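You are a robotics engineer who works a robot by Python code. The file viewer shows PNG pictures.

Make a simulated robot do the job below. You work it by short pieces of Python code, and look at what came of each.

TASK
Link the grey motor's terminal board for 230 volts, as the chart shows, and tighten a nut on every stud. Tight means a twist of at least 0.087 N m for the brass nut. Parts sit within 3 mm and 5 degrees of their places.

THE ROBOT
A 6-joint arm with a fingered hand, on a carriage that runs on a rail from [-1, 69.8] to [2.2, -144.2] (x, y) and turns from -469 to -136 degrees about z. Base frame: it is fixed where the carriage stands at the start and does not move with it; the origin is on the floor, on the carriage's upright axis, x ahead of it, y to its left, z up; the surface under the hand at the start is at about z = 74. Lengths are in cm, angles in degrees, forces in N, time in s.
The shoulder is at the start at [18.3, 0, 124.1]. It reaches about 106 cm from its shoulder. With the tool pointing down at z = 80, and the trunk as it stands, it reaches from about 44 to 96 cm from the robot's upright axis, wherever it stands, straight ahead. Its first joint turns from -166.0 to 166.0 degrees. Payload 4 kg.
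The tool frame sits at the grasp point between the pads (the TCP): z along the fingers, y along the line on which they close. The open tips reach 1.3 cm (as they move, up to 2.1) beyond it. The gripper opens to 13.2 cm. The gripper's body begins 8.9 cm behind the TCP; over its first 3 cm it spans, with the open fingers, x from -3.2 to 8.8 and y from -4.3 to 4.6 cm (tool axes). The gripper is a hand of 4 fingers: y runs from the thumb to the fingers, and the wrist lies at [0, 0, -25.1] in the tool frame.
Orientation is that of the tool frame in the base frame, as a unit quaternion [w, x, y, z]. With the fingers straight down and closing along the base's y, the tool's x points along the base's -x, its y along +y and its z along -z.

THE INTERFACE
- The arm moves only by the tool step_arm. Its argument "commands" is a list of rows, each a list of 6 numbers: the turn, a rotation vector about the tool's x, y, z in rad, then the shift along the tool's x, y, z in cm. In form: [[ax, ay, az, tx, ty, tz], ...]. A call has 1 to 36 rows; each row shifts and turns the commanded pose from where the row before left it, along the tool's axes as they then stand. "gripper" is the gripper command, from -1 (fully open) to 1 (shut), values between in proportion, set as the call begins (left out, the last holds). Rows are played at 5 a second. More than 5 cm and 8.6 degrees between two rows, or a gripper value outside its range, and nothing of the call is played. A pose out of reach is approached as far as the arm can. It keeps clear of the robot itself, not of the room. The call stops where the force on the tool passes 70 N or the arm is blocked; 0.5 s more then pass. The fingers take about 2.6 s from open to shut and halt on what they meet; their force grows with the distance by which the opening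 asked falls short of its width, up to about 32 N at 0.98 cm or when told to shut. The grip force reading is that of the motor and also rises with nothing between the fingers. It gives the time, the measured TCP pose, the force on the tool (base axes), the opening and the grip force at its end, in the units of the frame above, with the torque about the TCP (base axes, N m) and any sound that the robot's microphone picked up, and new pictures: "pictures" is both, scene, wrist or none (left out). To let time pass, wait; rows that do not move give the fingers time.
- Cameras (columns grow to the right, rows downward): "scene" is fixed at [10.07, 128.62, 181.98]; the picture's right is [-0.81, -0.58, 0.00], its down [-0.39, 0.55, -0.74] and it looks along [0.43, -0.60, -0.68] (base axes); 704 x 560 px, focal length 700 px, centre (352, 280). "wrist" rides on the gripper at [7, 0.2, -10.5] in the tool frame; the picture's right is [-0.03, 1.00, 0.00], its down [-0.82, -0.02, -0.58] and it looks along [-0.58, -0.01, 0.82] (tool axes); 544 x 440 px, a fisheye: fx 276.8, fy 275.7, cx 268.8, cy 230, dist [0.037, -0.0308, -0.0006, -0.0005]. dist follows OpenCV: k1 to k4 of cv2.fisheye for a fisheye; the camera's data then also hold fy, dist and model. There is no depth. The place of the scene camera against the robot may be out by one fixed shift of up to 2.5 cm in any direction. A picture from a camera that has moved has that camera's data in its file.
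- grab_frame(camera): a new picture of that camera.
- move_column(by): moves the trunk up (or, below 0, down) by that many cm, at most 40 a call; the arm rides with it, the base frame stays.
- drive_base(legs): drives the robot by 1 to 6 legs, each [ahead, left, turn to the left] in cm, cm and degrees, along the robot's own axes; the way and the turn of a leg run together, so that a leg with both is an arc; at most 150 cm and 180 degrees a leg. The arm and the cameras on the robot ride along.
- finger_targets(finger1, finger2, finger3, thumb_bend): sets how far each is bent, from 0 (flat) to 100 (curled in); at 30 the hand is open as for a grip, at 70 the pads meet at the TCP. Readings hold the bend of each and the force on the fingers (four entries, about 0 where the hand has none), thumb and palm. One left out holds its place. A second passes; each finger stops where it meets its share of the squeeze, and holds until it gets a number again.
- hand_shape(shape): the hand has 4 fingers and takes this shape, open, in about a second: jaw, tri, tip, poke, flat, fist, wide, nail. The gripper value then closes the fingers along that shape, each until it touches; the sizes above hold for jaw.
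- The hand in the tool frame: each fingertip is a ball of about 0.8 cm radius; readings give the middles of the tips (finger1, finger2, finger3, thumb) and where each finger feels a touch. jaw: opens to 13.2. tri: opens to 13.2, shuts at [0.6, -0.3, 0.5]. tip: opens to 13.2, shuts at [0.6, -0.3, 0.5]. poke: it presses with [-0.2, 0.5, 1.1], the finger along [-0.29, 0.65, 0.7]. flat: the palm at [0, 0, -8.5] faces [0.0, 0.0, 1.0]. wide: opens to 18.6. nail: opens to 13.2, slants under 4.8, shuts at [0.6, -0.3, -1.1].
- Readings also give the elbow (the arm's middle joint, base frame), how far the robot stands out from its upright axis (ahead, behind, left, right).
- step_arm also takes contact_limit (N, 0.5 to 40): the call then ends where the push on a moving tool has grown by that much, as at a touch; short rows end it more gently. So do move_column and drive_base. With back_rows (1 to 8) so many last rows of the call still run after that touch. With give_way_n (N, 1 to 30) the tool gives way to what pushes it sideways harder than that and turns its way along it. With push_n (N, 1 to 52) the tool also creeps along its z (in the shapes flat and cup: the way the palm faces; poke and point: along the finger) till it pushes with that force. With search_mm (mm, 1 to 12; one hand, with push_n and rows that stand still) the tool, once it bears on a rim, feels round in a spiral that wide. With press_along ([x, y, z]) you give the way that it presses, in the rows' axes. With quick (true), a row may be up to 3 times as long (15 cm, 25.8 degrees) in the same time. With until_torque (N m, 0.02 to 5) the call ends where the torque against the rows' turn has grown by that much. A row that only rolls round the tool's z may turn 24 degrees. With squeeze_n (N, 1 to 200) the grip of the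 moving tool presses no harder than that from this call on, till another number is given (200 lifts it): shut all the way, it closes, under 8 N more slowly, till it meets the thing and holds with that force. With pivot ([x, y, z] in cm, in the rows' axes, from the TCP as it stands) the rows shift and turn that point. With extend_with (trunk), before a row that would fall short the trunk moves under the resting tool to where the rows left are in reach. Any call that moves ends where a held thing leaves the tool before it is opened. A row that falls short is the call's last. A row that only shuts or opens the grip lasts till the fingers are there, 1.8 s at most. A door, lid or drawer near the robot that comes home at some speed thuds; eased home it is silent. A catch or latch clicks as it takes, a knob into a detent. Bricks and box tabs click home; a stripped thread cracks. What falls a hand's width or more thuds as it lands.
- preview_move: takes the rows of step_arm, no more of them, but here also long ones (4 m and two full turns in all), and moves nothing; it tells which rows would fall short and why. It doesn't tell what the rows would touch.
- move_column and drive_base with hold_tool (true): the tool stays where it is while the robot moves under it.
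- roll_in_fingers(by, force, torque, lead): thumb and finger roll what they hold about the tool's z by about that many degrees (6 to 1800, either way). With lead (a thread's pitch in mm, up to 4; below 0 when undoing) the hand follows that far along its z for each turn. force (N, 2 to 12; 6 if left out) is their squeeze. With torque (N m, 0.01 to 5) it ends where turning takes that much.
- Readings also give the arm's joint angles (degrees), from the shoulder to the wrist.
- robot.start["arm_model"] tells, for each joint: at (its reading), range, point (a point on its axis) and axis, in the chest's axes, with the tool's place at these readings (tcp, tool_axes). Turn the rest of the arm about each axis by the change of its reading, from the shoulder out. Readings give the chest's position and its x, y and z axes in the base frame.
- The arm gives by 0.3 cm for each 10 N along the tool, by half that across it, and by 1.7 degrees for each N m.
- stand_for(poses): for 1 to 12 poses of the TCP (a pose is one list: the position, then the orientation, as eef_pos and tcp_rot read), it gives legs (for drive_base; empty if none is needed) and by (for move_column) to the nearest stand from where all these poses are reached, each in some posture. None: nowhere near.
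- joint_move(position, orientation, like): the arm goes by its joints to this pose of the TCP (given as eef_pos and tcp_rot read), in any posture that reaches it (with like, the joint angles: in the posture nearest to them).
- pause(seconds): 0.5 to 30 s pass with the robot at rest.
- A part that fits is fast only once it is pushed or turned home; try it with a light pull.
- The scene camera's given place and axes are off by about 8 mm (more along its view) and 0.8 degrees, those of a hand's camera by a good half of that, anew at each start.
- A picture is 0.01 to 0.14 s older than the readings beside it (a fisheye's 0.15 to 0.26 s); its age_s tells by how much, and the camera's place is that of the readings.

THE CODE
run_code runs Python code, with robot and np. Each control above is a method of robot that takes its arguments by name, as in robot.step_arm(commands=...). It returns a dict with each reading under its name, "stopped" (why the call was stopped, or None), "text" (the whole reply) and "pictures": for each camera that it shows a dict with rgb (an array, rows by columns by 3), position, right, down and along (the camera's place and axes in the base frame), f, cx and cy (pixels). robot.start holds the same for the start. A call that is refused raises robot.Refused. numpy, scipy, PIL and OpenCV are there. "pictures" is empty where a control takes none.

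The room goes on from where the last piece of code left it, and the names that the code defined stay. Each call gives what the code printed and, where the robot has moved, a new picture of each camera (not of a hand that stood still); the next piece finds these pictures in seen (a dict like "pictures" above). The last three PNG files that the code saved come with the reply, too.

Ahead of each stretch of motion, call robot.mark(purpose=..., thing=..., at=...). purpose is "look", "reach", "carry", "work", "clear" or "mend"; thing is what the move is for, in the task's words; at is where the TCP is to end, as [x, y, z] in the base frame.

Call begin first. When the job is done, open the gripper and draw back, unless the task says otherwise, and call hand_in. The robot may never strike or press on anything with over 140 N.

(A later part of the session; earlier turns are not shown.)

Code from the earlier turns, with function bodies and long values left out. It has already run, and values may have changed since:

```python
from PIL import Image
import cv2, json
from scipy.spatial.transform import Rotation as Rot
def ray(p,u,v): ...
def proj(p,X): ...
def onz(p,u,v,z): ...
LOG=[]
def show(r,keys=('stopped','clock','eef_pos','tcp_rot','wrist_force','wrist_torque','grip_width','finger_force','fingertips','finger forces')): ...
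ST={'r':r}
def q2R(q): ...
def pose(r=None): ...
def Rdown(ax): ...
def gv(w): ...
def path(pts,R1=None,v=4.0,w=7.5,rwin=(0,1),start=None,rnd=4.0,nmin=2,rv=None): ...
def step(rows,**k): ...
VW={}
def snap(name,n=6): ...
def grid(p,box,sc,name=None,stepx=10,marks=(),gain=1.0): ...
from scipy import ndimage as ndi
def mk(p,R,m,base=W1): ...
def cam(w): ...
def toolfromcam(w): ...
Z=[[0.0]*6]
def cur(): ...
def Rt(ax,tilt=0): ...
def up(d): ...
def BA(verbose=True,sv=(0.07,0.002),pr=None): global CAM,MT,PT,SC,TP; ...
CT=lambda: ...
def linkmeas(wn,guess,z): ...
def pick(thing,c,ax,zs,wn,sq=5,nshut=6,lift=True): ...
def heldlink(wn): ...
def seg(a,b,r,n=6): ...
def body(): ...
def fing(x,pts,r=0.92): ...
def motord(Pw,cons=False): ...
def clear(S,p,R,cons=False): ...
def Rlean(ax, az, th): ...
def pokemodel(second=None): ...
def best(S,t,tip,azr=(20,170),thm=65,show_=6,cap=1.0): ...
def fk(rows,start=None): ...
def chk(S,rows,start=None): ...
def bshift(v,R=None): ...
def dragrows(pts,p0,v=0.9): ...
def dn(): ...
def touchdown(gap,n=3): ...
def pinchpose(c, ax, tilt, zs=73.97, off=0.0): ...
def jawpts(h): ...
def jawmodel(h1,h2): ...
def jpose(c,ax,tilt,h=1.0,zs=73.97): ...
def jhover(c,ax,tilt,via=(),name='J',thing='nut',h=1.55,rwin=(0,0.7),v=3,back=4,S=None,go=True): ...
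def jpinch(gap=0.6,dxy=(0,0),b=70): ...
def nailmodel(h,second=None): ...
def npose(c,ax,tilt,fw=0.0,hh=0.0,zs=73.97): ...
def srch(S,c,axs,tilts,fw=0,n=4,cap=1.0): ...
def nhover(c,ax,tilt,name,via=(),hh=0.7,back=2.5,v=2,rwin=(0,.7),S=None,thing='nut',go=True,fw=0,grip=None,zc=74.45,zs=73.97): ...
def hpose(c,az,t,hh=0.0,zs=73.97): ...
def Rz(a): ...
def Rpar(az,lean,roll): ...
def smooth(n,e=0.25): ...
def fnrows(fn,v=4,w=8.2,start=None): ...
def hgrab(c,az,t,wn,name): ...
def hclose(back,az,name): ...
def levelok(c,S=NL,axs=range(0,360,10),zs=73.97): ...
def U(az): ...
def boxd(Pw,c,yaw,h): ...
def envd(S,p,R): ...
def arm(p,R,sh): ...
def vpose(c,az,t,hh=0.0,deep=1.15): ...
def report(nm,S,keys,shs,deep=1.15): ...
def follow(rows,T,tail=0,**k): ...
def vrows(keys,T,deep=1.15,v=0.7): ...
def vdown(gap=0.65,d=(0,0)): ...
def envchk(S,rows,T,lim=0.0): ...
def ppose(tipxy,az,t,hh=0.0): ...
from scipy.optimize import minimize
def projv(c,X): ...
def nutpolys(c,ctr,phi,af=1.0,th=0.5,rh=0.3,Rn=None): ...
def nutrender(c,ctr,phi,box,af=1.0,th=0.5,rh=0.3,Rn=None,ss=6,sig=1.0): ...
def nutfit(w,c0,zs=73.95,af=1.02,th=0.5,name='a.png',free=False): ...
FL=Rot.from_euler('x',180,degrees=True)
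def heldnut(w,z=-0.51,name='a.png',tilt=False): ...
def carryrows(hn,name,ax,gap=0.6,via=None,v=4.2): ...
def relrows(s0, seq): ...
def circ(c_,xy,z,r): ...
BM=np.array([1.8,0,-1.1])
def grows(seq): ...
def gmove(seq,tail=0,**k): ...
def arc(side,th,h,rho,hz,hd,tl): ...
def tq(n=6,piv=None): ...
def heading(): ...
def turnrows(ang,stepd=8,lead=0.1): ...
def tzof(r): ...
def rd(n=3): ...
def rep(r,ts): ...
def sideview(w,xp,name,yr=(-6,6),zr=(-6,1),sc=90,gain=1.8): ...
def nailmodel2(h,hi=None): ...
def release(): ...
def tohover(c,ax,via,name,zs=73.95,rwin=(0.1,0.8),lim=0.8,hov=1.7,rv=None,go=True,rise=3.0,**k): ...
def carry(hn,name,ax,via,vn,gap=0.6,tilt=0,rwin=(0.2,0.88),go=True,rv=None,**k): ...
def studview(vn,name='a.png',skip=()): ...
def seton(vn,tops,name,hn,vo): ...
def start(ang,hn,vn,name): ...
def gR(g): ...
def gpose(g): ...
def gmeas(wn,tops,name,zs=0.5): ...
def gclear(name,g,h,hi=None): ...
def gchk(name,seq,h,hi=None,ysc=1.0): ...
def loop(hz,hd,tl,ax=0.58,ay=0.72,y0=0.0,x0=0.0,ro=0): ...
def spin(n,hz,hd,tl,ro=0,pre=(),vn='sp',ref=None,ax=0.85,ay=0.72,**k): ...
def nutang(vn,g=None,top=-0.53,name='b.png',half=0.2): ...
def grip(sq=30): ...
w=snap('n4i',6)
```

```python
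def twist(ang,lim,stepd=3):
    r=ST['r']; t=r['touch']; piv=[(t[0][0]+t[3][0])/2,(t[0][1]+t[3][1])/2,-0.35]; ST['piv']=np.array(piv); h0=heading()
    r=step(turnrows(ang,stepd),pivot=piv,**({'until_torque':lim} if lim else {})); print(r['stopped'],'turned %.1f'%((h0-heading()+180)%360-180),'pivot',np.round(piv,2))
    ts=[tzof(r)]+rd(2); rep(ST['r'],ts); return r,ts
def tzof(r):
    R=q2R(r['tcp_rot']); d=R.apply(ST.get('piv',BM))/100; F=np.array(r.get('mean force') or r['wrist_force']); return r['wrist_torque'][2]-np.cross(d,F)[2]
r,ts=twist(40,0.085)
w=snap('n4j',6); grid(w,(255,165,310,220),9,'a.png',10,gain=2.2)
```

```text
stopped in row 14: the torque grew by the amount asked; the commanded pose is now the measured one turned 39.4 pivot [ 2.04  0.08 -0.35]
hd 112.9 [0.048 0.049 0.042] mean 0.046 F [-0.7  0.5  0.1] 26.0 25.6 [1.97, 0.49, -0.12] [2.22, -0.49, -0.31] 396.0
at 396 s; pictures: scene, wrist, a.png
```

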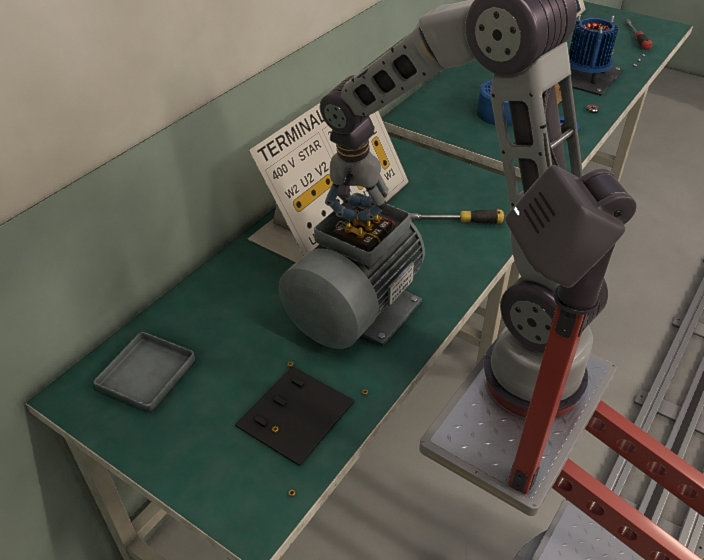

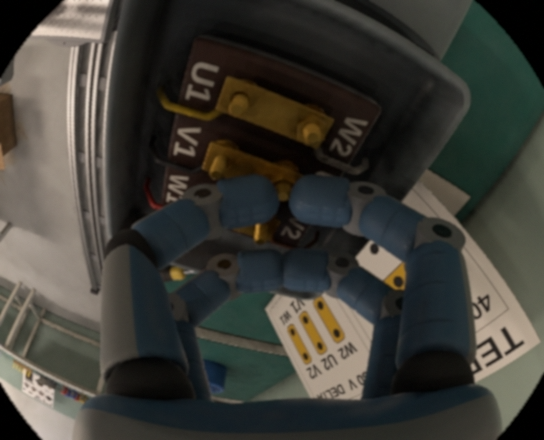

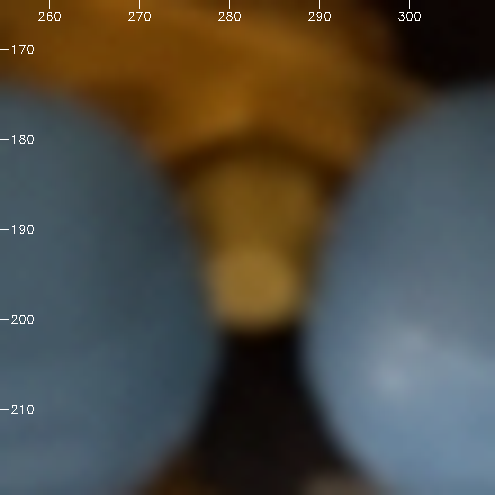

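```python
print(gclear('U2',(0.24,0.05,0.12,106,7,3),1.0,0.5))
for i in range(3):
    r,ts=twist(2.2,None,2.2)
    if np.mean(ts)>0.11: break
w=snap('n4k',6); a=grid(w,(255,165,310,220),9,None,10,gain=2.2); b=grid(VW['n4j'],(255,165,310,220),9,None,10,gain=2.2); Image.fromarray(np.hstack([b,a])).save('a.png')
```

```text
{'pinch+': (0.88, 'wall'), 'pinch-': (0.12, 'V1'), 'idle+': (0.71, 'V2'), 'idle-': (0.28, 'V2')}
None turned 2.2 pivot [ 2.1   0.   -0.35]
hd 110.7 [0.087 0.071 0.088] mean 0.082 F [-2.4  1.8 -0. ] 26.5 25.2 [1.86, 0.53, -0.27] [2.29, -0.51, -0.32] 398.1
None turned 2.1 pivot [ 2.08  0.01 -0.35]
hd 108.5 [0.051 0.126 0.074] mean 0.084 F [-2.4  1.6 -0.1] 26.5 25.0 [1.9, 0.45, -0.28] [2.31, -0.49, -0.38] 400.2
None turned 2.1 pivot [ 2.1  -0.02 -0.35]
hd 106.4 [0.068 0.07  0.083] mean 0.074 F [-1.4  0.6  0.2] 26.1 25.7 [1.88, 0.53, -0.17] [2.31, -0.49, -0.26] 402.3
at 402 s; pictures: scene, wrist, a.png
```

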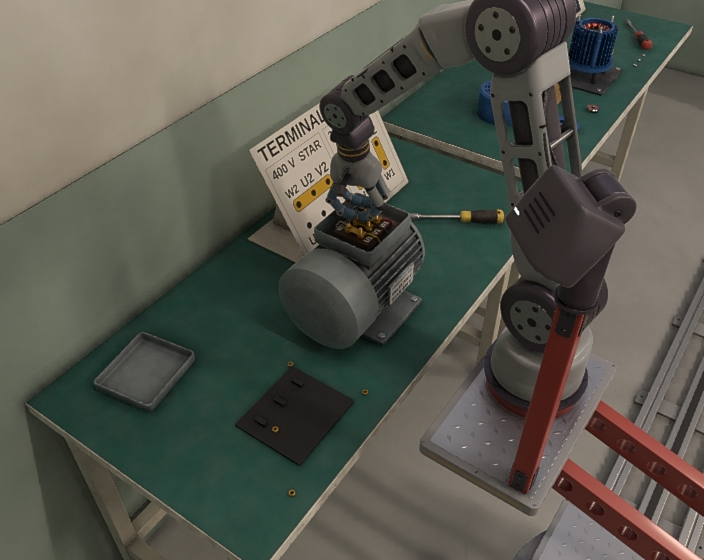

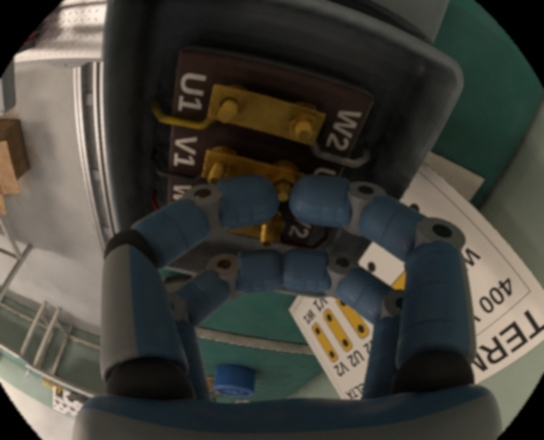

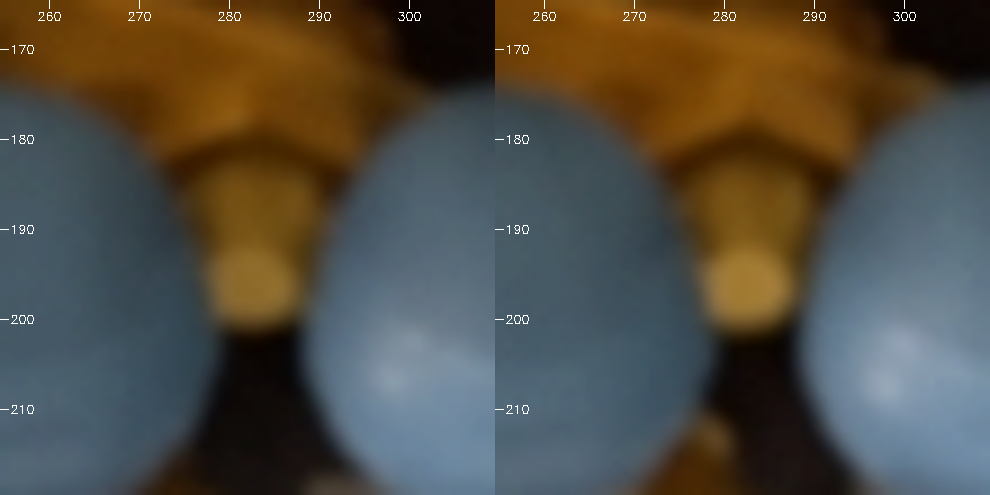

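```python
def regrip(g1,lift=0.35,sq=30,name=None,vn='rg'):
    g0=ST['g']; n=int(np.ceil(abs(g1[3]-g0[3])/8.3)); seq=[tuple(g0)]
    for i in range(1,n+1):
        t=i/n; g=np.array(g0)*(1-t)+np.array(g1)*t; g[2]+=lift*min(1,2.5*min(t,1-t)); seq.append(tuple(g))
    if name: gchk(name,seq[1:],1.28)
    r=gmove(seq,tail=1,gripper=gv(1.0)); snap(vn,6); ST['piv']=BM+[g1[0],g1[1],0]
    return r
ST['g']=np.array([0.29,0.0,0.11,106.4,7,3])
r=regrip((0.1,-0.03,0.12,157.5,7,2),name='U2',vn='n4l'); al=nutang('n4l')
t0,fN=grip(30)
```

```text
{'pinch+': (0.19, 'W2'), 'pinch-': (0.13, 'V2'), 'idle+': (0.37, 'wall'), 'idle-': (0.48, 'V2')}
None 405.2 [73.76, 40.13, 96.83] F [0.1, 0.1, -0.7] [0.0, 0.0, 0.0, 0.0, 0.0, 0.1] None
flats square at heading 182.2 stud offset [-0.17 -0.04] score 69.3
hd 157.2 [0.088] mean 0.088 F [-0.6 -0.1 -2.8] 26.0 26.4 [1.85, 0.5, -0.32] [2.27, -0.63, -0.33] 407.3
at 407 s; pictures: scene, wrist, b.png
```

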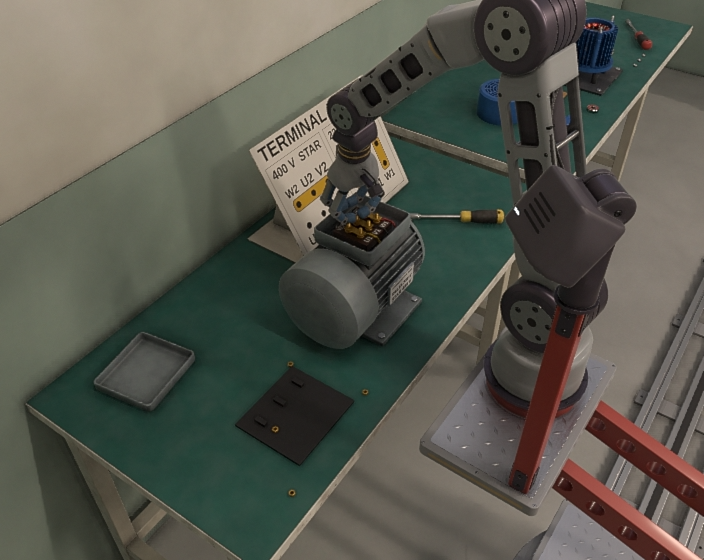

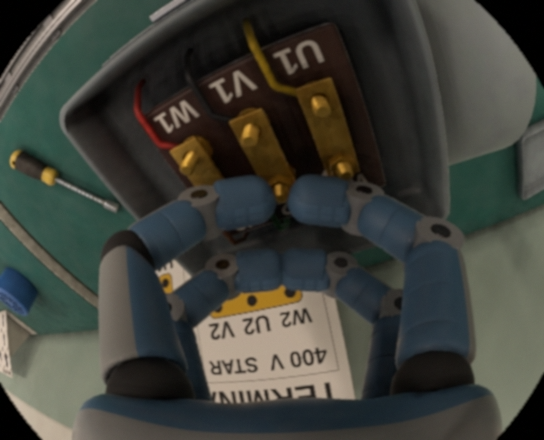

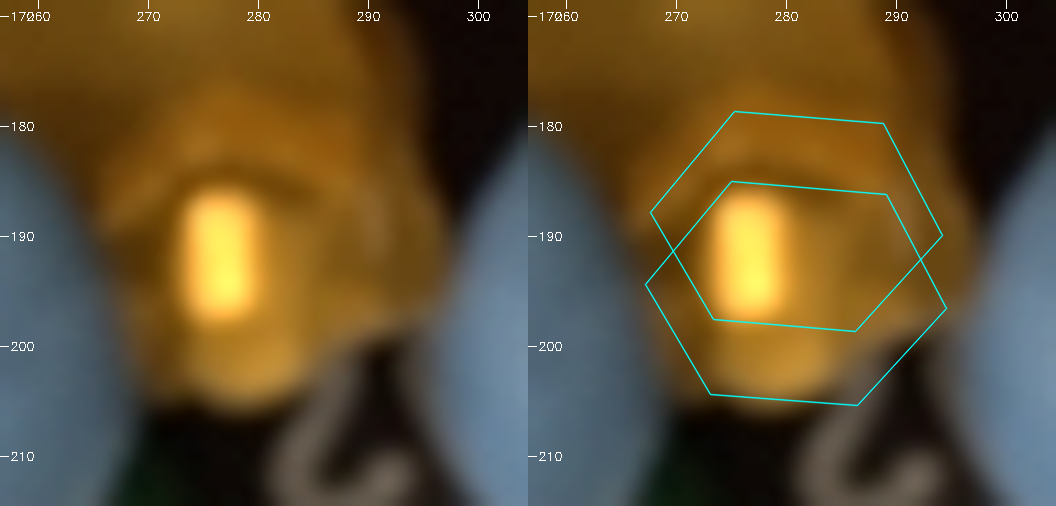

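```python
r,ts=twist(22,None,3.7)
w=snap('n4m',6); a=grid(w,(255,165,310,220),9,'a.png',10,gain=2.2)
```

```text
None turned 22.0 pivot [ 2.06 -0.06 -0.35]
hd 135.3 [0.163 0.128 0.125] mean 0.139 F [ 0.3 -0.7 -3.6] 25.6 27.4 [1.8, 0.37, -0.37] [2.07, -0.59, -0.22] 409.6
at 410 s; pictures: scene, wrist, a.png
```

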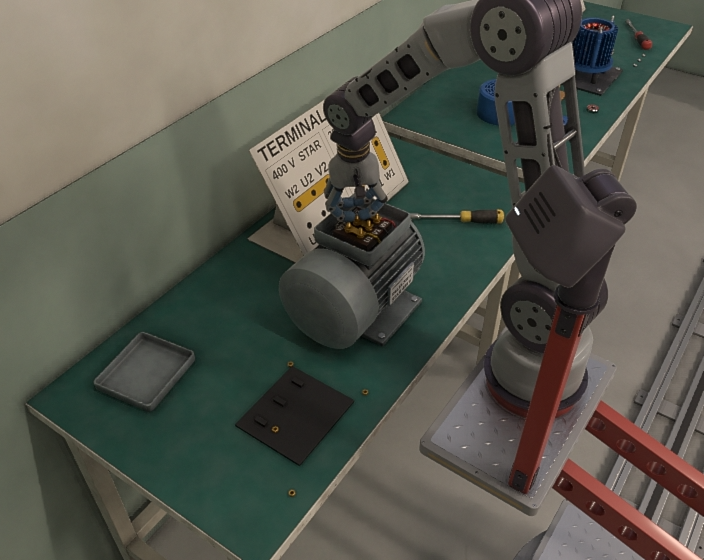

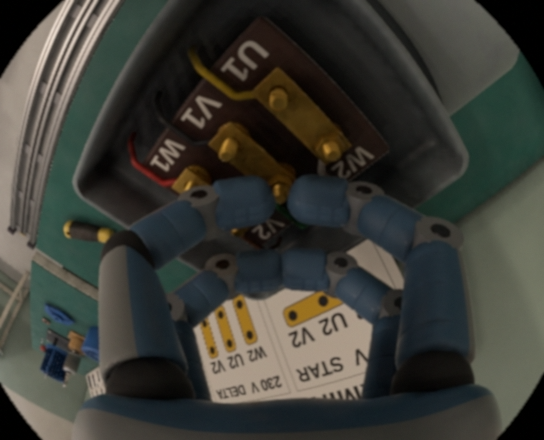

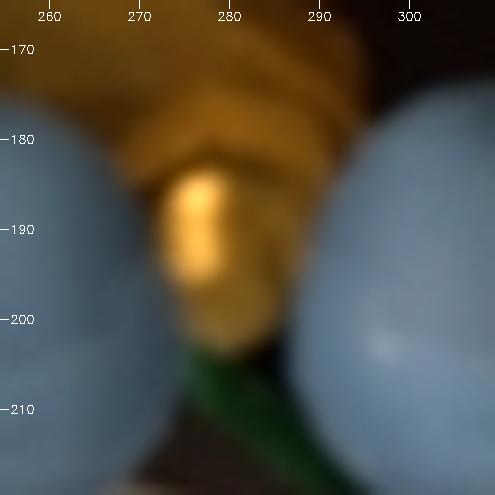

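```python
for r in LOG[-4:]:
    R=q2R(r['tcp_rot']); d=R.apply(ST['piv'])/100; F=np.array(r.get('mean force') or r['wrist_force']); L=Rdown(135.3).inv()
    print(L.apply(np.array(r['wrist_torque'])-np.cross(d,F)).round(3),L.apply(F).round(1),r.get('sound'),r['touch'])
print([ (r['clock'],k,r[k]) for r in LOG for k in r if 'sound' in k.lower()][-5:])
c2=np.array([72.2,63.19])
for h,hi in((1.72,1.65),(1.06,0.6)):
  S2=nailmodel2(h,hi)
  for ax in(114,120,126):
    for tl in(22,26,30,34):
        p,R=npose(c2,ax,tl,fw=0.2); print(h,ax,tl,{k:round(float(v),2) for k,v in envd(S2,p,R).items()})
```

```text
[ 0.054 -0.004 -0.088] [-0.6  0.1 -2.8] None [[1.85, 0.5, -0.32], None, None, [2.27, -0.63, -0.33]]
[-0.002 -0.043 -0.163] [-0.1 -0.4 -3.4] None [[1.83, 0.39, -0.27], None, None, [2.14, -0.54, -0.2]]
[ 0.056  0.002 -0.128] [ 0.1 -1.  -3.3] None [[1.82, 0.38, -0.35], None, None, [2.07, -0.62, -0.18]]
[ 0.083 -0.018 -0.125] [ 0.3 -0.7 -3.6] None [[1.8, 0.37, -0.37], None, None, [2.07, -0.59, -0.22]]
[]
1.72 114 22 {'motor': 0.34, 'mat': -0.01, 'ridge': 2.71, 'lid': 12.06}
1.72 114 26 {'motor': 0.49, 'mat': -0.01, 'ridge': 2.71, 'lid': 12.04}
1.72 114 30 {'motor': 0.62, 'mat': -0.01, 'ridge': 2.71, 'lid': 12.02}
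1.72 114 34 {'motor': 0.71, 'mat': -0.01, 'ridge': 2.71, 'lid': 12.01}
1.72 120 22 {'motor': 0.02, 'mat': 0.15, 'ridge': 2.89, 'lid': 12.21}
1.72 120 26 {'motor': 0.2, 'mat': 0.15, 'ridge': 2.89, 'lid': 12.22}
1.72 120 30 {'motor': 0.33, 'mat': 0.15, 'ridge': 2.89, 'lid': 12.23}
1.72 120 34 {'motor': 0.49, 'mat': 0.15, 'ridge': 2.83, 'lid': 12.24}
1.72 126 22 {'motor': -0.36, 'mat': 0.3, 'ridge': 3.07, 'lid': 12.34}
1.72 126 26 {'motor': -0.11, 'mat': 0.3, 'ridge': 3.07, 'lid': 12.37}
1.72 126 30 {'motor': 0.09, 'mat': 0.3, 'ridge': 3.07, 'lid': 12.4}
1.72 126 34 {'motor': 0.24, 'mat': 0.3, 'ridge': 2.85, 'lid': 12.43}
1.06 114 22 {'motor': 0.67, 'mat': -0.23, 'ridge': 2.66, 'lid': 12.45}
1.06 114 26 {'motor': 0.84, 'mat': -0.23, 'ridge': 2.65, 'lid': 12.43}
1.06 114 30 {'motor': 0.99, 'mat': -0.22, 'ridge': 2.64, 'lid': 12.42}
1.06 114 34 {'motor': 1.11, 'mat': -0.22, 'ridge': 2.64, 'lid': 12.4}
1.06 120 22 {'motor': 0.33, 'mat': -0.14, 'ridge': 2.8, 'lid': 12.6}
1.06 120 26 {'motor': 0.6, 'mat': -0.14, 'ridge': 2.8, 'lid': 12.61}
1.06 120 30 {'motor': 0.79, 'mat': -0.14, 'ridge': 2.8, 'lid': 12.62}
1.06 120 34 {'motor': 0.96, 'mat': -0.14, 'ridge': 2.8, 'lid': 12.63}
1.06 126 22 {'motor': 0.0, 'mat': -0.05, 'ridge': 2.91, 'lid': 12.82}
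1.06 126 26 {'motor': 0.25, 'mat': -0.05, 'ridge': 2.91, 'lid': 12.86}
1.06 126 30 {'motor': 0.51, 'mat': -0.05, 'ridge': 2.91, 'lid': 12.9}
1.06 126 34 {'motor': 0.77, 'mat': -0.05, 'ridge': 2.85, 'lid': 12.94}
at 410 s; pictures: none, as the robot has not moved
```

```python
def nailmodel3(h,hi=None):
    S=body()
    for x in(1.8,-1.8):
        hh=h if x>0 or hi is None else hi
        for sg in(1,-1):
            S+=fing(x,[(sg*hh,-1.1),(sg*(hh+2.15),-1.52)],0.75)+fing(x,[(sg*(hh+2.15),-1.52),(sg*(hh*0.75+4.45),-4.2)],0.82)+fing(x,[(sg*(hh*0.75+4.45),-4.2),(sg*2.6,-8.7)],0.95)
    return np.array(S)
def lean(c,ax,tl,fw,hh):  # hh: the nail's low corner over the bench
    R=Rt(ax,tl); t=np.radians(tl); a=np.radians(ax)
    return np.r_[c[0]+fw*np.cos(a),c[1]+fw*np.sin(a),73.95+0.45*np.sin(t)+0.83*np.cos(t)+hh]-R.apply(BM),R
w=VW['n1hp']; print('mat corner',onz(cam(w),296,58,74.58),[onz(cam(VW['n1h']),253.5,58.5,74.58)])
for ax in(114,118,122):
    for tl in(26,30,34,38):
        fw=0.83*np.sin(np.radians(tl))-0.45*np.cos(np.radians(tl))+0.08
        a=envd(nailmodel3(1.4),*lean(c2,ax,tl,fw,0.0)); b=envd(nailmodel3(1.03,0.6),*lean(c2,ax,tl,fw,0.15))
        print(ax,tl,round(fw,2),'open motor %.2f mat %.2f | shut motor %.2f mat %.2f'%(a['motor'],a['mat'],b['motor'],b['mat']))
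grid(VW['n1hp'],(250,30,330,100),10,'a.png',10,gain=1.8)
```

```text
mat corner [71.668 63.408 74.58 ] [array([71.601, 63.508, 74.58 ])]
114 26 0.04 open motor 0.42 mat 0.04 | shut motor 0.67 mat -0.01
114 30 0.11 open motor 0.60 mat -0.02 | shut motor 0.88 mat -0.06
114 34 0.17 open motor 0.78 mat -0.07 | shut motor 1.05 mat -0.11
114 38 0.24 open motor 0.94 mat -0.13 | shut motor 1.22 mat -0.16
118 26 0.04 open motor 0.16 mat 0.12 | shut motor 0.44 mat 0.04
118 30 0.11 open motor 0.42 mat 0.07 | shut motor 0.75 mat -0.01
118 34 0.17 open motor 0.64 mat 0.01 | shut motor 0.96 mat -0.06
118 38 0.24 open motor 0.79 mat -0.05 | shut motor 1.12 mat -0.11
122 26 0.04 open motor -0.11 mat 0.20 | shut motor 0.20 mat 0.09
122 30 0.11 open motor 0.21 mat 0.15 | shut motor 0.52 mat 0.05
122 34 0.17 open motor 0.47 mat 0.10 | shut motor 0.85 mat -0.00
122 38 0.24 open motor 0.66 mat 0.04 | shut motor 1.04 mat -0.05
at 410 s; pictures: a.png
```

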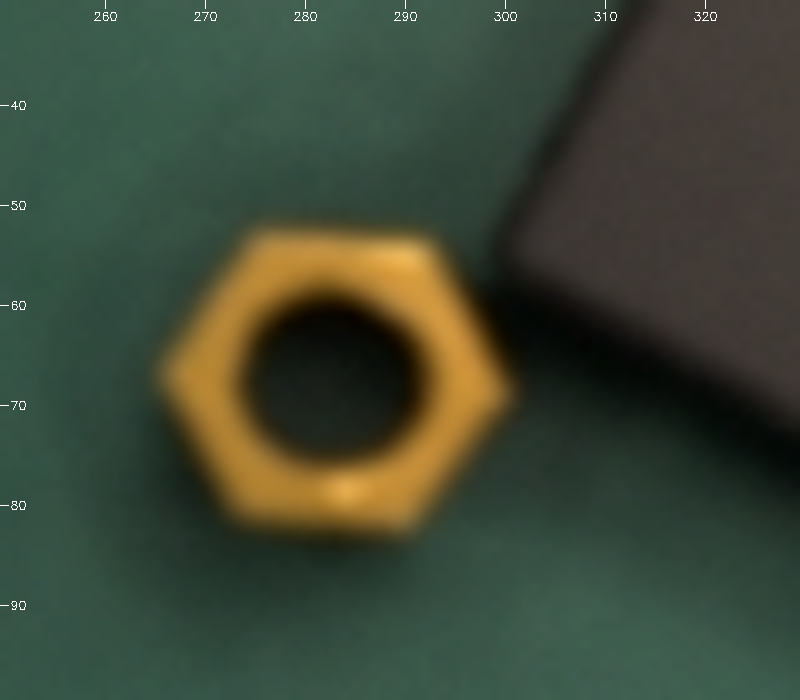

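```python
def release(wd=1.7):
    robot.mark(purpose='clear',thing='nut',at=(pose()[0]+[0,0,1.5]).tolist())
    r=step(Z+[up(0.15),up(0.5),up(0.9)],gripper=gv(wd)); print('released',r['stopped'],r['wrist_force'],r['finger forces'],r['clock']); ST['piv']=BM
S14=nailmodel3(1.42)
T0=cur(); T=(T0[0]+[0,0,1.55],T0[1])
p1,R1=lean(c2,118,30,0.11,0.0); zt=R1.apply([0,0,-1.]); hov=p1+zt*1.0+[0,0,0.3]
pts=[T[0]+[0,0,3],[73,58,101],[72.5,69,96],p1+zt*8+[0,1,0],hov]
rows=path(pts,R1,v=4.3,w=8.3,start=T,rnd=6,rwin=(0.15,0.7))
L=fk(rows,T); print([(np.round(p,1).tolist(),round(float(min(envd(S14,p,R).values())),2)) for p,R in L])
print(robot.preview_move(commands=[up(1.55)]+rows)['text'])
```

```text
[([73.3, 39.6, 99.4], 4.95), ([73.3, 40.9, 100.8], 6.33), ([73.2, 43.8, 101.3], 6.8), ([73.2, 47.7, 101.3], 6.71), ([73.1, 51.7, 101.2], 6.5), ([73.0, 55.8, 100.8], 6.04), ([72.9, 59.7, 99.9], 6.16), ([72.8, 63.5, 98.5], 6.52), ([72.5, 66.7, 96.2], 7.55), ([72.2, 68.0, 92.4], 7.08), ([71.8, 67.4, 88.5], 6.3), ([71.6, 66.4, 84.6], 5.35), ([71.7, 65.1, 80.9], 3.99), ([72.2, 63.6, 78.4], 2.46), ([72.7, 62.4, 76.8], 1.33), ([72.9, 61.9, 76.0], 0.75)]
every row is in reach
fingertips at the last pose, as now bent (base frame): [[72.9, 64.1, 75.9], [73.8, 61.2, 77.9], [72.9, 60.7, 77.9], [71.0, 63.1, 75.9]]
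at 410 s; pictures: scene, wrist
```

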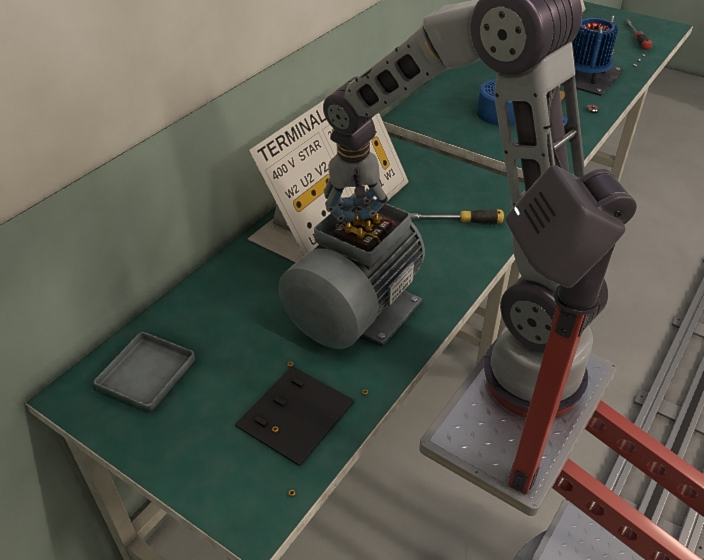

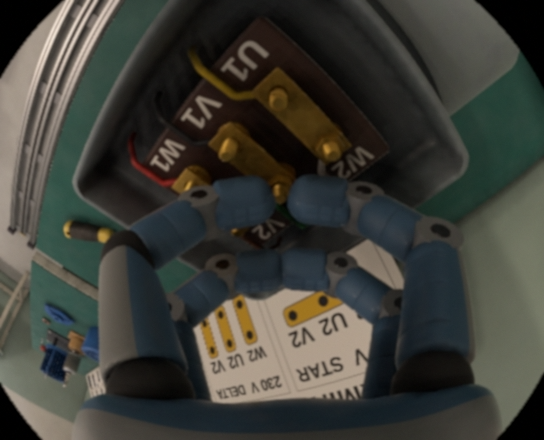

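```python
release(1.15); w=snap('n4out',4); grid(w,(235,135,335,225),7,'c.png',10,gain=1.6)
T=cur(); hov=p1+zt*1.3+[0,0,0.2]
rows=path([T[0]+[0,0,3],[73,58,101],[72.5,69,96],p1+zt*8+[0,1,0],hov],R1,v=4.3,w=8.3,start=T,rnd=6,rwin=(0.15,0.7))
robot.mark(purpose='reach',thing='nut',at=p1.tolist())
r=step(rows+Z*2); show(r)
w=snap('n2h',10); res=nutfit(w,c2,name='a.png'); grid(w,(220,130,350,230),8,'b.png',10,[proj(cam(w),[71.58,63.51,74.58])],gain=2.0)
```

```text
released None [0.2, -0.5, 0.2] [0.1, 0.0, 0.0, 0.0, 0.0, 0.0] 411.6
stopped: None | clock: 415.1 | eef_pos: [73.03, 62.01, 76.26] | tcp_rot: [0.222, 0.498, 0.828, -0.134] | wrist_force: [0.9, 1.0, -0.4] | wrist_torque: [0.01, -0.02, 0.0] | grip_width: 1.11 | finger_force: 0.1 | fingertips: [[1.69, 1.34, -1.1], [-1.83, 1.44, -1.09], [-1.8, -1.35, -1.12], [1.82, -1.45, -1.02]] | finger forces: [0.0, 0.0, 0.0, 0.1, 0.0, 0.0]
nut [72.261 63.057] flat normal 23.0 headings [113, 173, 233, 293, 353, 53] af 1.02 rms 4.06
at 415 s; pictures: scene, wrist, c.png, a.png, b.png
```

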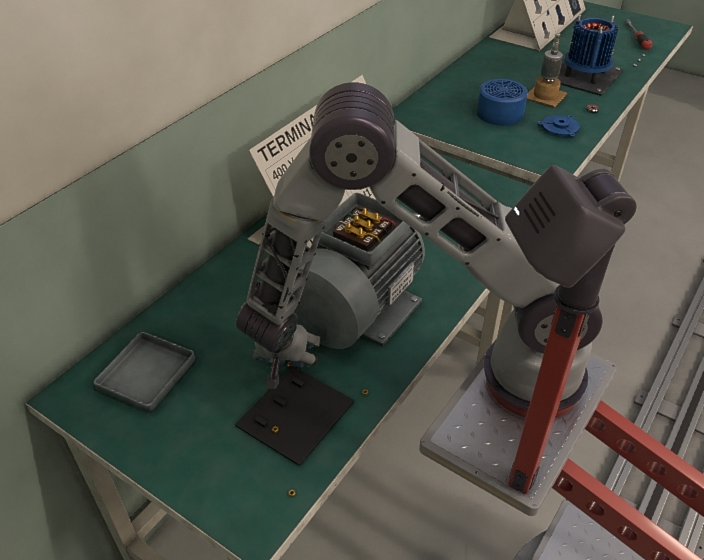

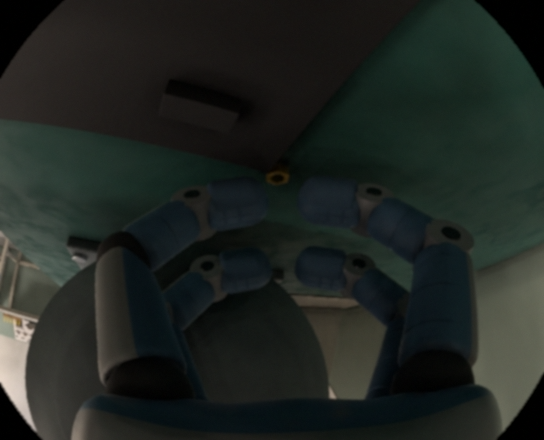

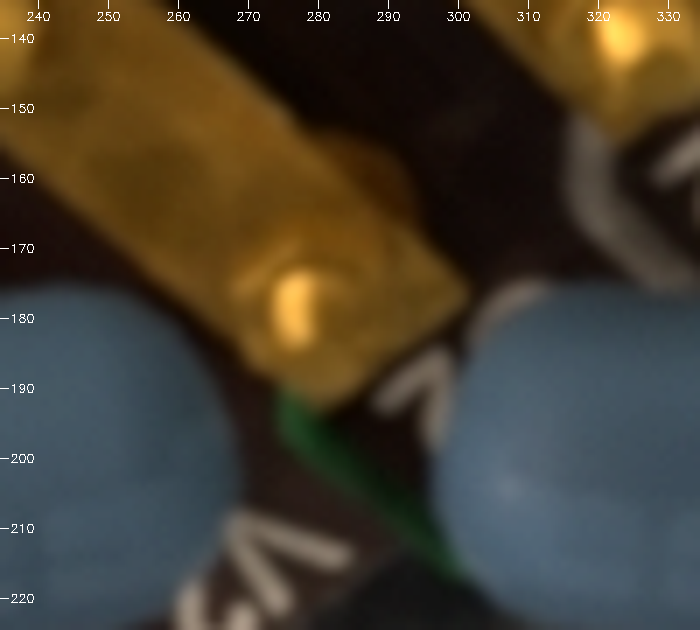

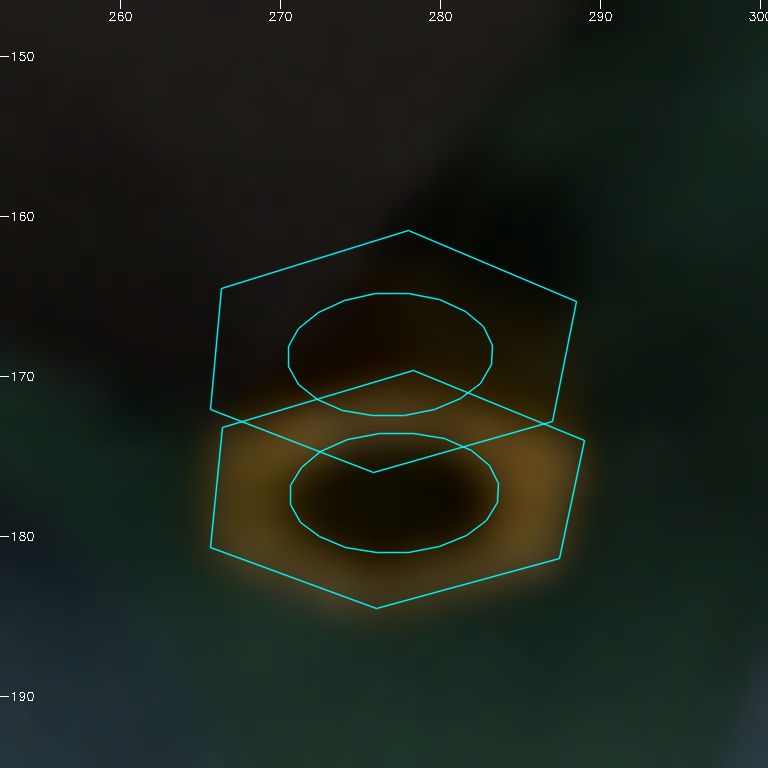

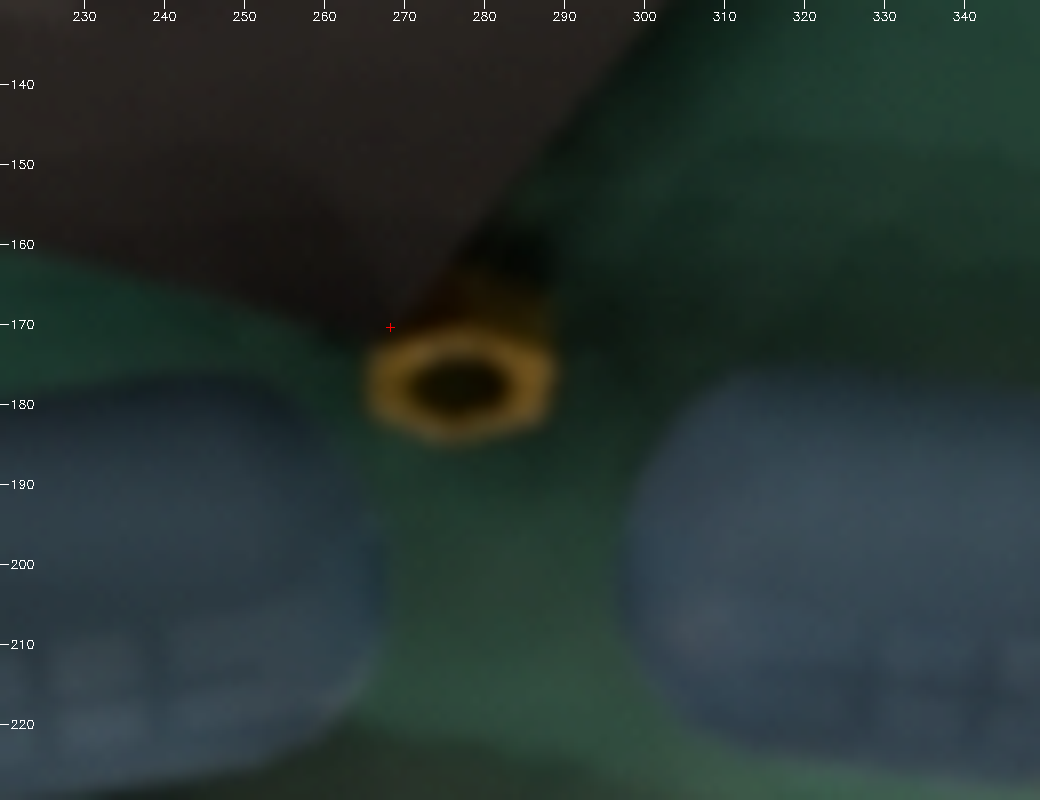

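```python
c2=np.array([72.23,63.12]); p1,R1=lean(c2,118,30,0.1,0.0)
rows=path([p1+zt*0.3+[0,0,0.3],p1+[0,0,0.15]],R1,v=0.6,start=toolfromcam(VW['n2h']),rnd=0.3)+[bshift([0,0,-0.09],R1)]*4
r=step(rows,contact_limit=2.5); show(r); print(p1,r.get('touch'))
r=step(Z*2); print(r['mean force'],r.get('touch'),r['finger forces'])
w=snap('n2p',10); T=toolfromcam(w); grid(w,(230,150,335,235),9,'b.png',10,[proj(cam(w),[*c2,74.45])],gain=2.5)
```

```text
stopped: stopped in row 7: the force on the tool changed by as much as was asked; the commanded pose now lies on the row's line, as far along as the tool got | clock: 417.1 | eef_pos: [72.9, 61.32, 74.88] | tcp_rot: [0.222, 0.498, 0.828, -0.134] | wrist_force: [-0.3, 0.1, 1.5] | wrist_torque: [0.03, 0.04, -0.01] | grip_width: 1.13 | finger_force: 0.0 | fingertips: [[1.69, 1.34, -1.1], [-1.83, 1.44, -1.09], [-1.82, -1.38, -0.99], [1.82, -1.25, -1.16]] | finger forces: [0.0, 0.0, 0.0, 0.0, 1.1, 0.1]
[73.173 61.346 74.841] [None, None, None, [2.35, -0.83, -0.25]]
[0.27, 0.11, 1.24] [None, None, None, [2.3, -0.83, -0.24]] [0.1, 0.1, 0.0, 0.0, 1.1, 0.0]
at 418 s; pictures: scene, wrist, b.png
```

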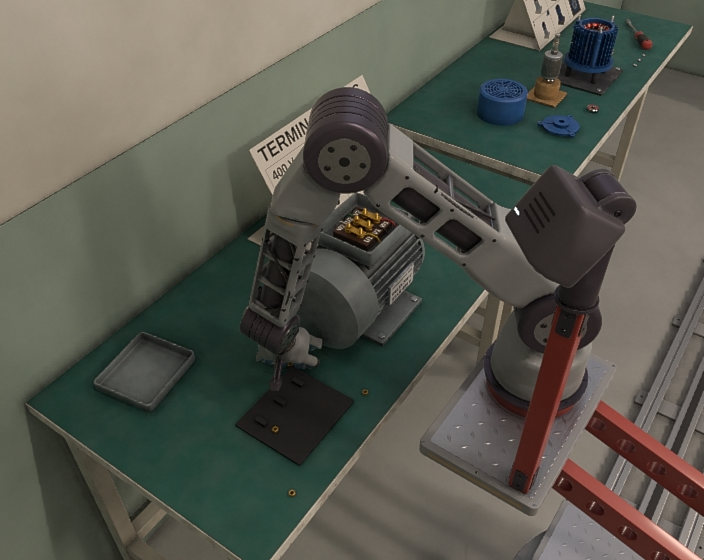

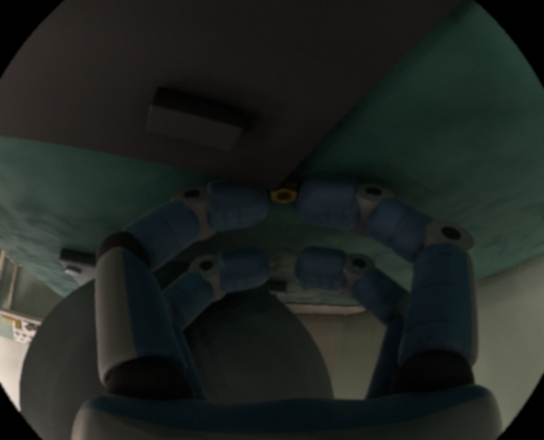

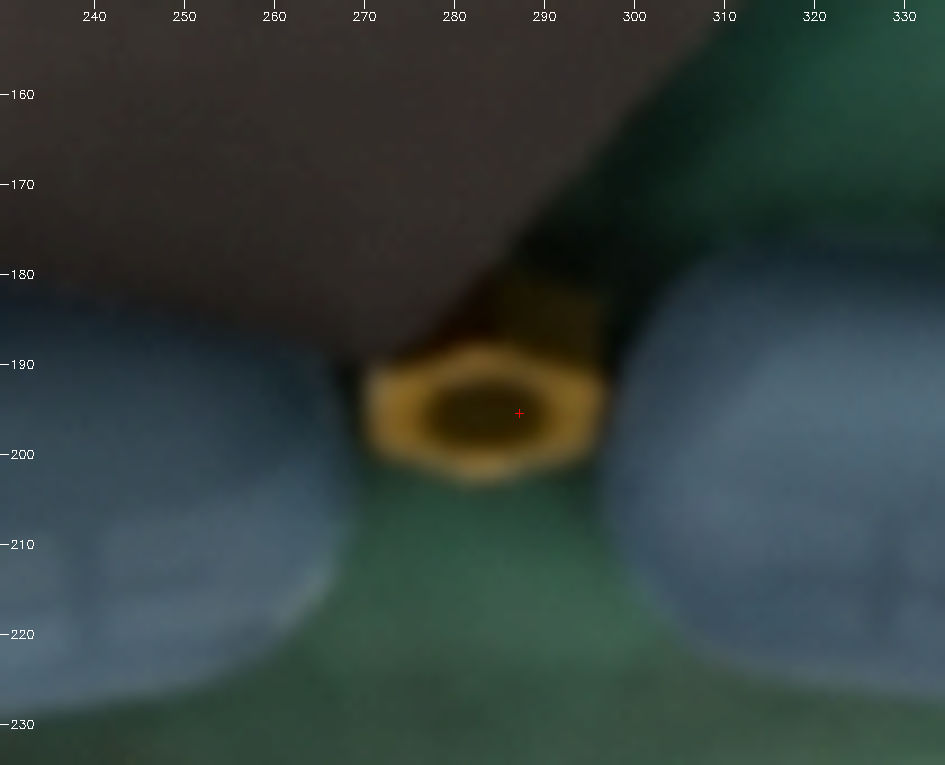

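```python
R=pose()[1]; upv=R.inv().apply([0,0,1.]); fwv=R.inv().apply([*U(118)[:2],0]); P0=np.array([2.32,0,-0.25])
o_,d_=ray(CT(),283.5,195.5); t=((P0+upv*0.5-o_)@upv)/(d_@upv); top=o_+d_*t; nc=top-upv*0.25
print('nut centre in tool',nc,'nail corner ahead of the nut',(P0-nc)@fwv,'ball ahead',(BM-nc)@fwv)
```

```text
nut centre in tool [ 1.996  0.058 -0.352] nail corner ahead of the nut 0.22930690647062454 ball ahead 0.20519977602820172
at 418 s; pictures: none, as the robot has not moved
```

```python
r=step([bshift([*(-0.07*U(118)[:2]+0.04*U(28)[:2]),0.16])]+Z*5,gripper=1,squeeze_n=5); show(r); print(r.get('touch'),r.get('mean force'))
w=snap('n2c',10); grid(w,(245,160,320,225),12,'b.png',10,gain=2.8)
```

```text
stopped: None | clock: 418.9 | eef_pos: [73.12, 61.27, 75.08] | tcp_rot: [0.222, 0.498, 0.827, -0.134] | wrist_force: [0.0, -0.3, 1.4] | wrist_torque: [0.04, 0.06, 0.01] | grip_width: 0.23 | finger_force: 2.9 | fingertips: [[1.89, 1.08, -1.11], [-1.79, 0.61, -1.23], [-1.78, -0.64, -1.19], [1.77, -1.14, -1.02]] | finger forces: [4.2, 0.0, 0.0, 0.0, 4.4, 0.0]
[[2.08, 0.39, -0.38], None, None, [2.12, -0.6, -0.35]] [0.26, 0.13, 1.01]
at 419 s; pictures: scene, wrist, b.png
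```

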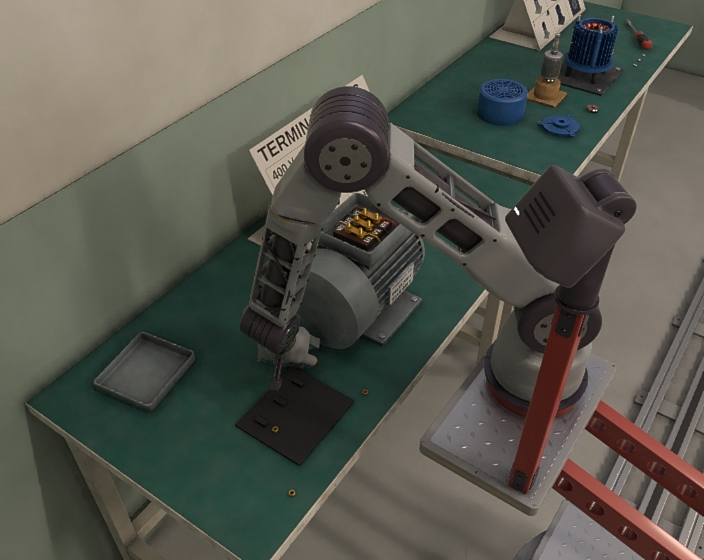

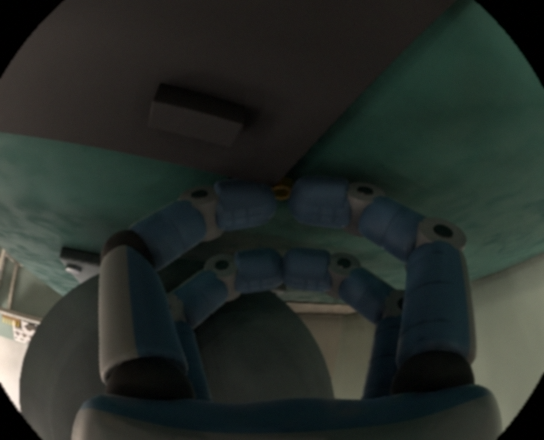

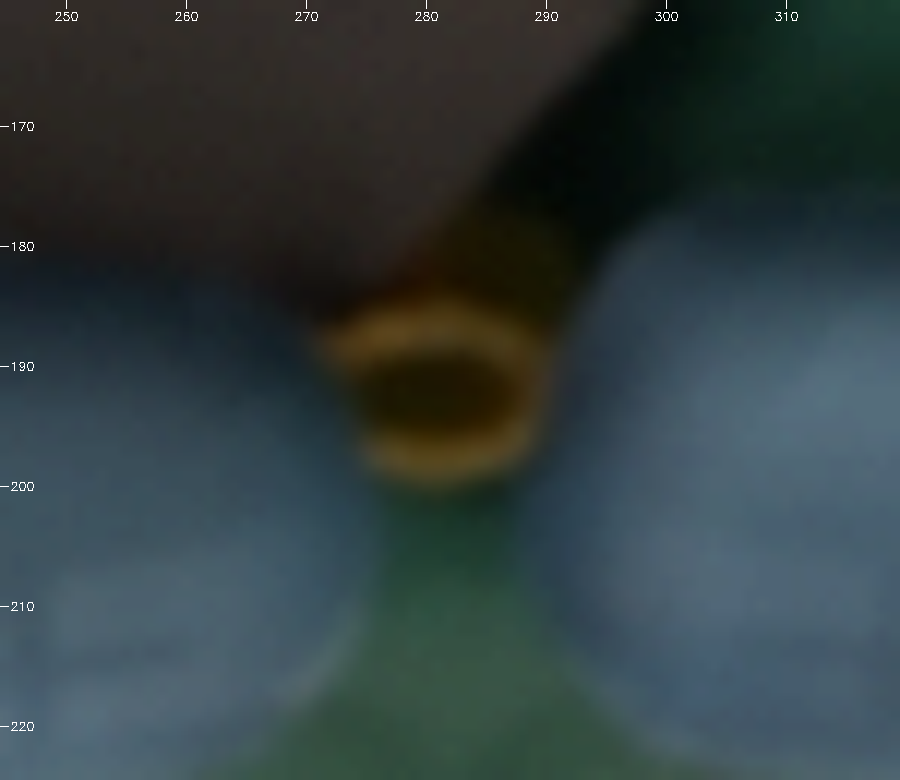

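```python
robot.mark(purpose='carry',thing='nut',at=(pose()[0]+[0,0,2]+zt*1.2).tolist())
r=step([up(0.4),up(0.6),bshift(np.array([0,0,.4])+zt*0.5),bshift(zt*0.9)]+Z*2); show(r); print(r.get('touch'))
w=snap('n2l',12); a=grid(w,(255,165,310,215),10,None,10,gain=3.0); b=grid(VW['n2c'],(255,165,310,215),10,None,10,gain=3.0); Image.fromarray(np.hstack([b,a])).save('a.png')
```

```text
stopped: None | clock: 420.2 | eef_pos: [72.63, 61.93, 77.63] | tcp_rot: [0.222, 0.498, 0.827, -0.134] | wrist_force: [0.5, -0.1, -0.9] | wrist_torque: [0.01, 0.0, 0.02] | grip_width: 0.15 | finger_force: 2.7 | fingertips: [[1.82, 1.02, -0.99], [-1.75, 0.66, -1.1], [-1.83, -0.68, -1.12], [1.77, -1.09, -1.01]] | finger forces: [3.4, 0.1, 0.1, 0.0, 3.6, 0.0]
[[2.12, 0.38, -0.29], None, None, [2.14, -0.6, -0.28]]
at 420 s; pictures: scene, wrist, a.png
```

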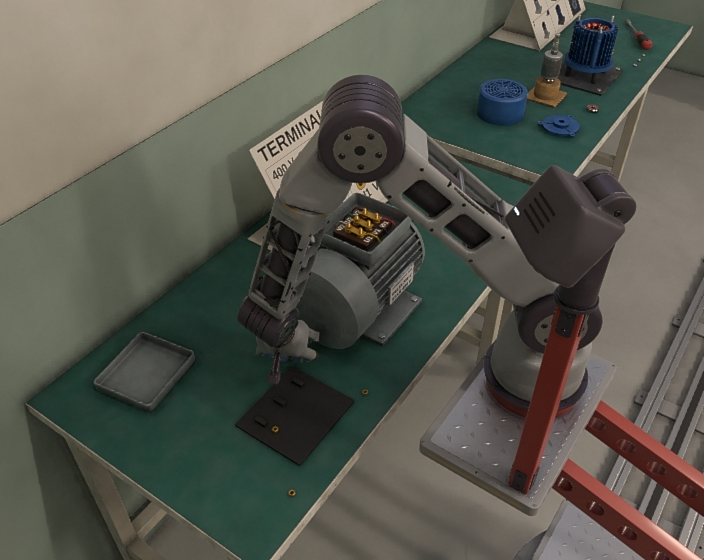

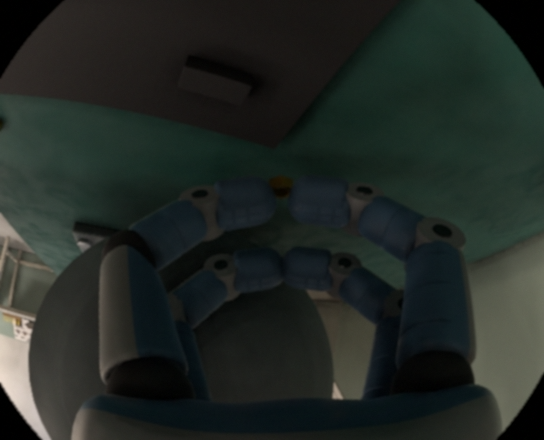

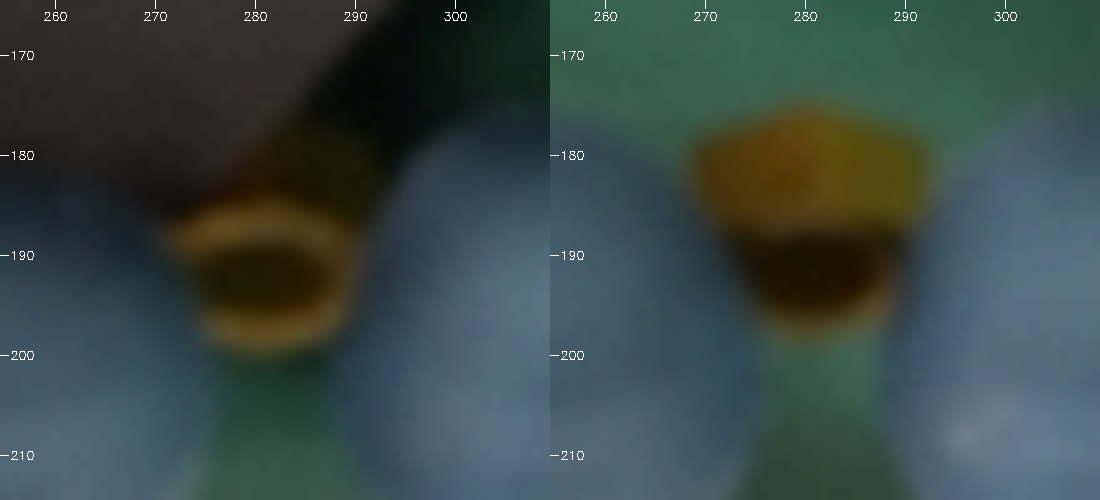

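```python
def heldnut2(w,z,x0,name='a.png',gain=3.0):
    c=CT(); box=np.array([256,164,304,212]); im=w['rgb'][box[1]:box[3],box[0]:box[2]].astype(float)
    blue=ndi.gaussian_filter(im[...,2]-0.5*im[...,0]-0.5*im[...,1],0.7)>3; ok=(~ndi.binary_dilation(blue,iterations=1)).ravel(); t=im.reshape(-1,3)[ok]
    ds=lambda a:ndi.gaussian_filter(cv2.resize(a,(48,48),interpolation=cv2.INTER_AREA),1.0).ravel()
    Rn=lambda x:Rot.from_rotvec([0,x[3],0])*FL; gy,gx=np.mgrid[:48,:48]/24-1; gy=gy.ravel(); gx=gx.ravel(); Lm=np.zeros((288,288)); Lm[:,:147]=1
    def cost(x):
        M=nutrender(c,np.r_[x[:2],z],x[2]*100,box,1.02,0.5,Rn=Rn(x))
        top=ds(M[1]*(1-M[3])); side=M[0]*(1-M[1]); inner=ds(M[3]*(1-M[4])); bg=1-top-ds(side)-inner
        A=np.c_[top,top*gy,ds(side*Lm),ds(side*(1-Lm)),inner,bg,bg*gy,bg*gx][ok]
        k=np.linalg.lstsq(A,t,rcond=None)[0]; return np.mean((A@k-t)**2)
    x0=np.array(x0,float); g=minimize(cost,x0,method='Nelder-Mead',options=dict(initial_simplex=[x0]+[x0+0.05*e for e in np.eye(4)],xatol=0.002,fatol=0.002,maxfev=300)); x=g.x
    im=grid(w,tuple(box),11,name,10,nutpolys(c,np.r_[x[:2],z],x[2]*100,1.02,0.5,Rn=Rn(x))[:3],gain)
    print('held',x[:2].round(3),'turn',round(x[2]*100-30,1),'tilt',round(np.degrees(x[3]),1),'rms',np.sqrt(g.fun).round(2)); return x,im
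xa,a=heldnut2(VW['n2c'],-0.27,[2.12,-0.06,0.3,0.52],None); xb,b=heldnut2(VW['n2l'],-0.2,[2.12,-0.08,0.3,0.7],None)
Image.fromarray(np.hstack([a,b])).save('a.png')
r=step(Z*2); print(r['touch'],r['finger forces']); w=snap('n2m',12); xc,c_=heldnut2(w,-0.2,xb,'b.png')
```

```text
held [ 2.094 -0.072] turn 9.0 tilt 29.8 rms 3.73
held [ 2.086 -0.068] turn 1.8 tilt 37.4 rms 1.92
[[2.05, 0.41, -0.31], None, None, [2.17, -0.55, -0.28]] [3.4, 0.0, 0.0, 0.0, 3.5, 0.1]
held [ 2.081 -0.056] turn 4.1 tilt 36.5 rms 2.0
at 421 s; pictures: scene, wrist, a.png, b.png
```

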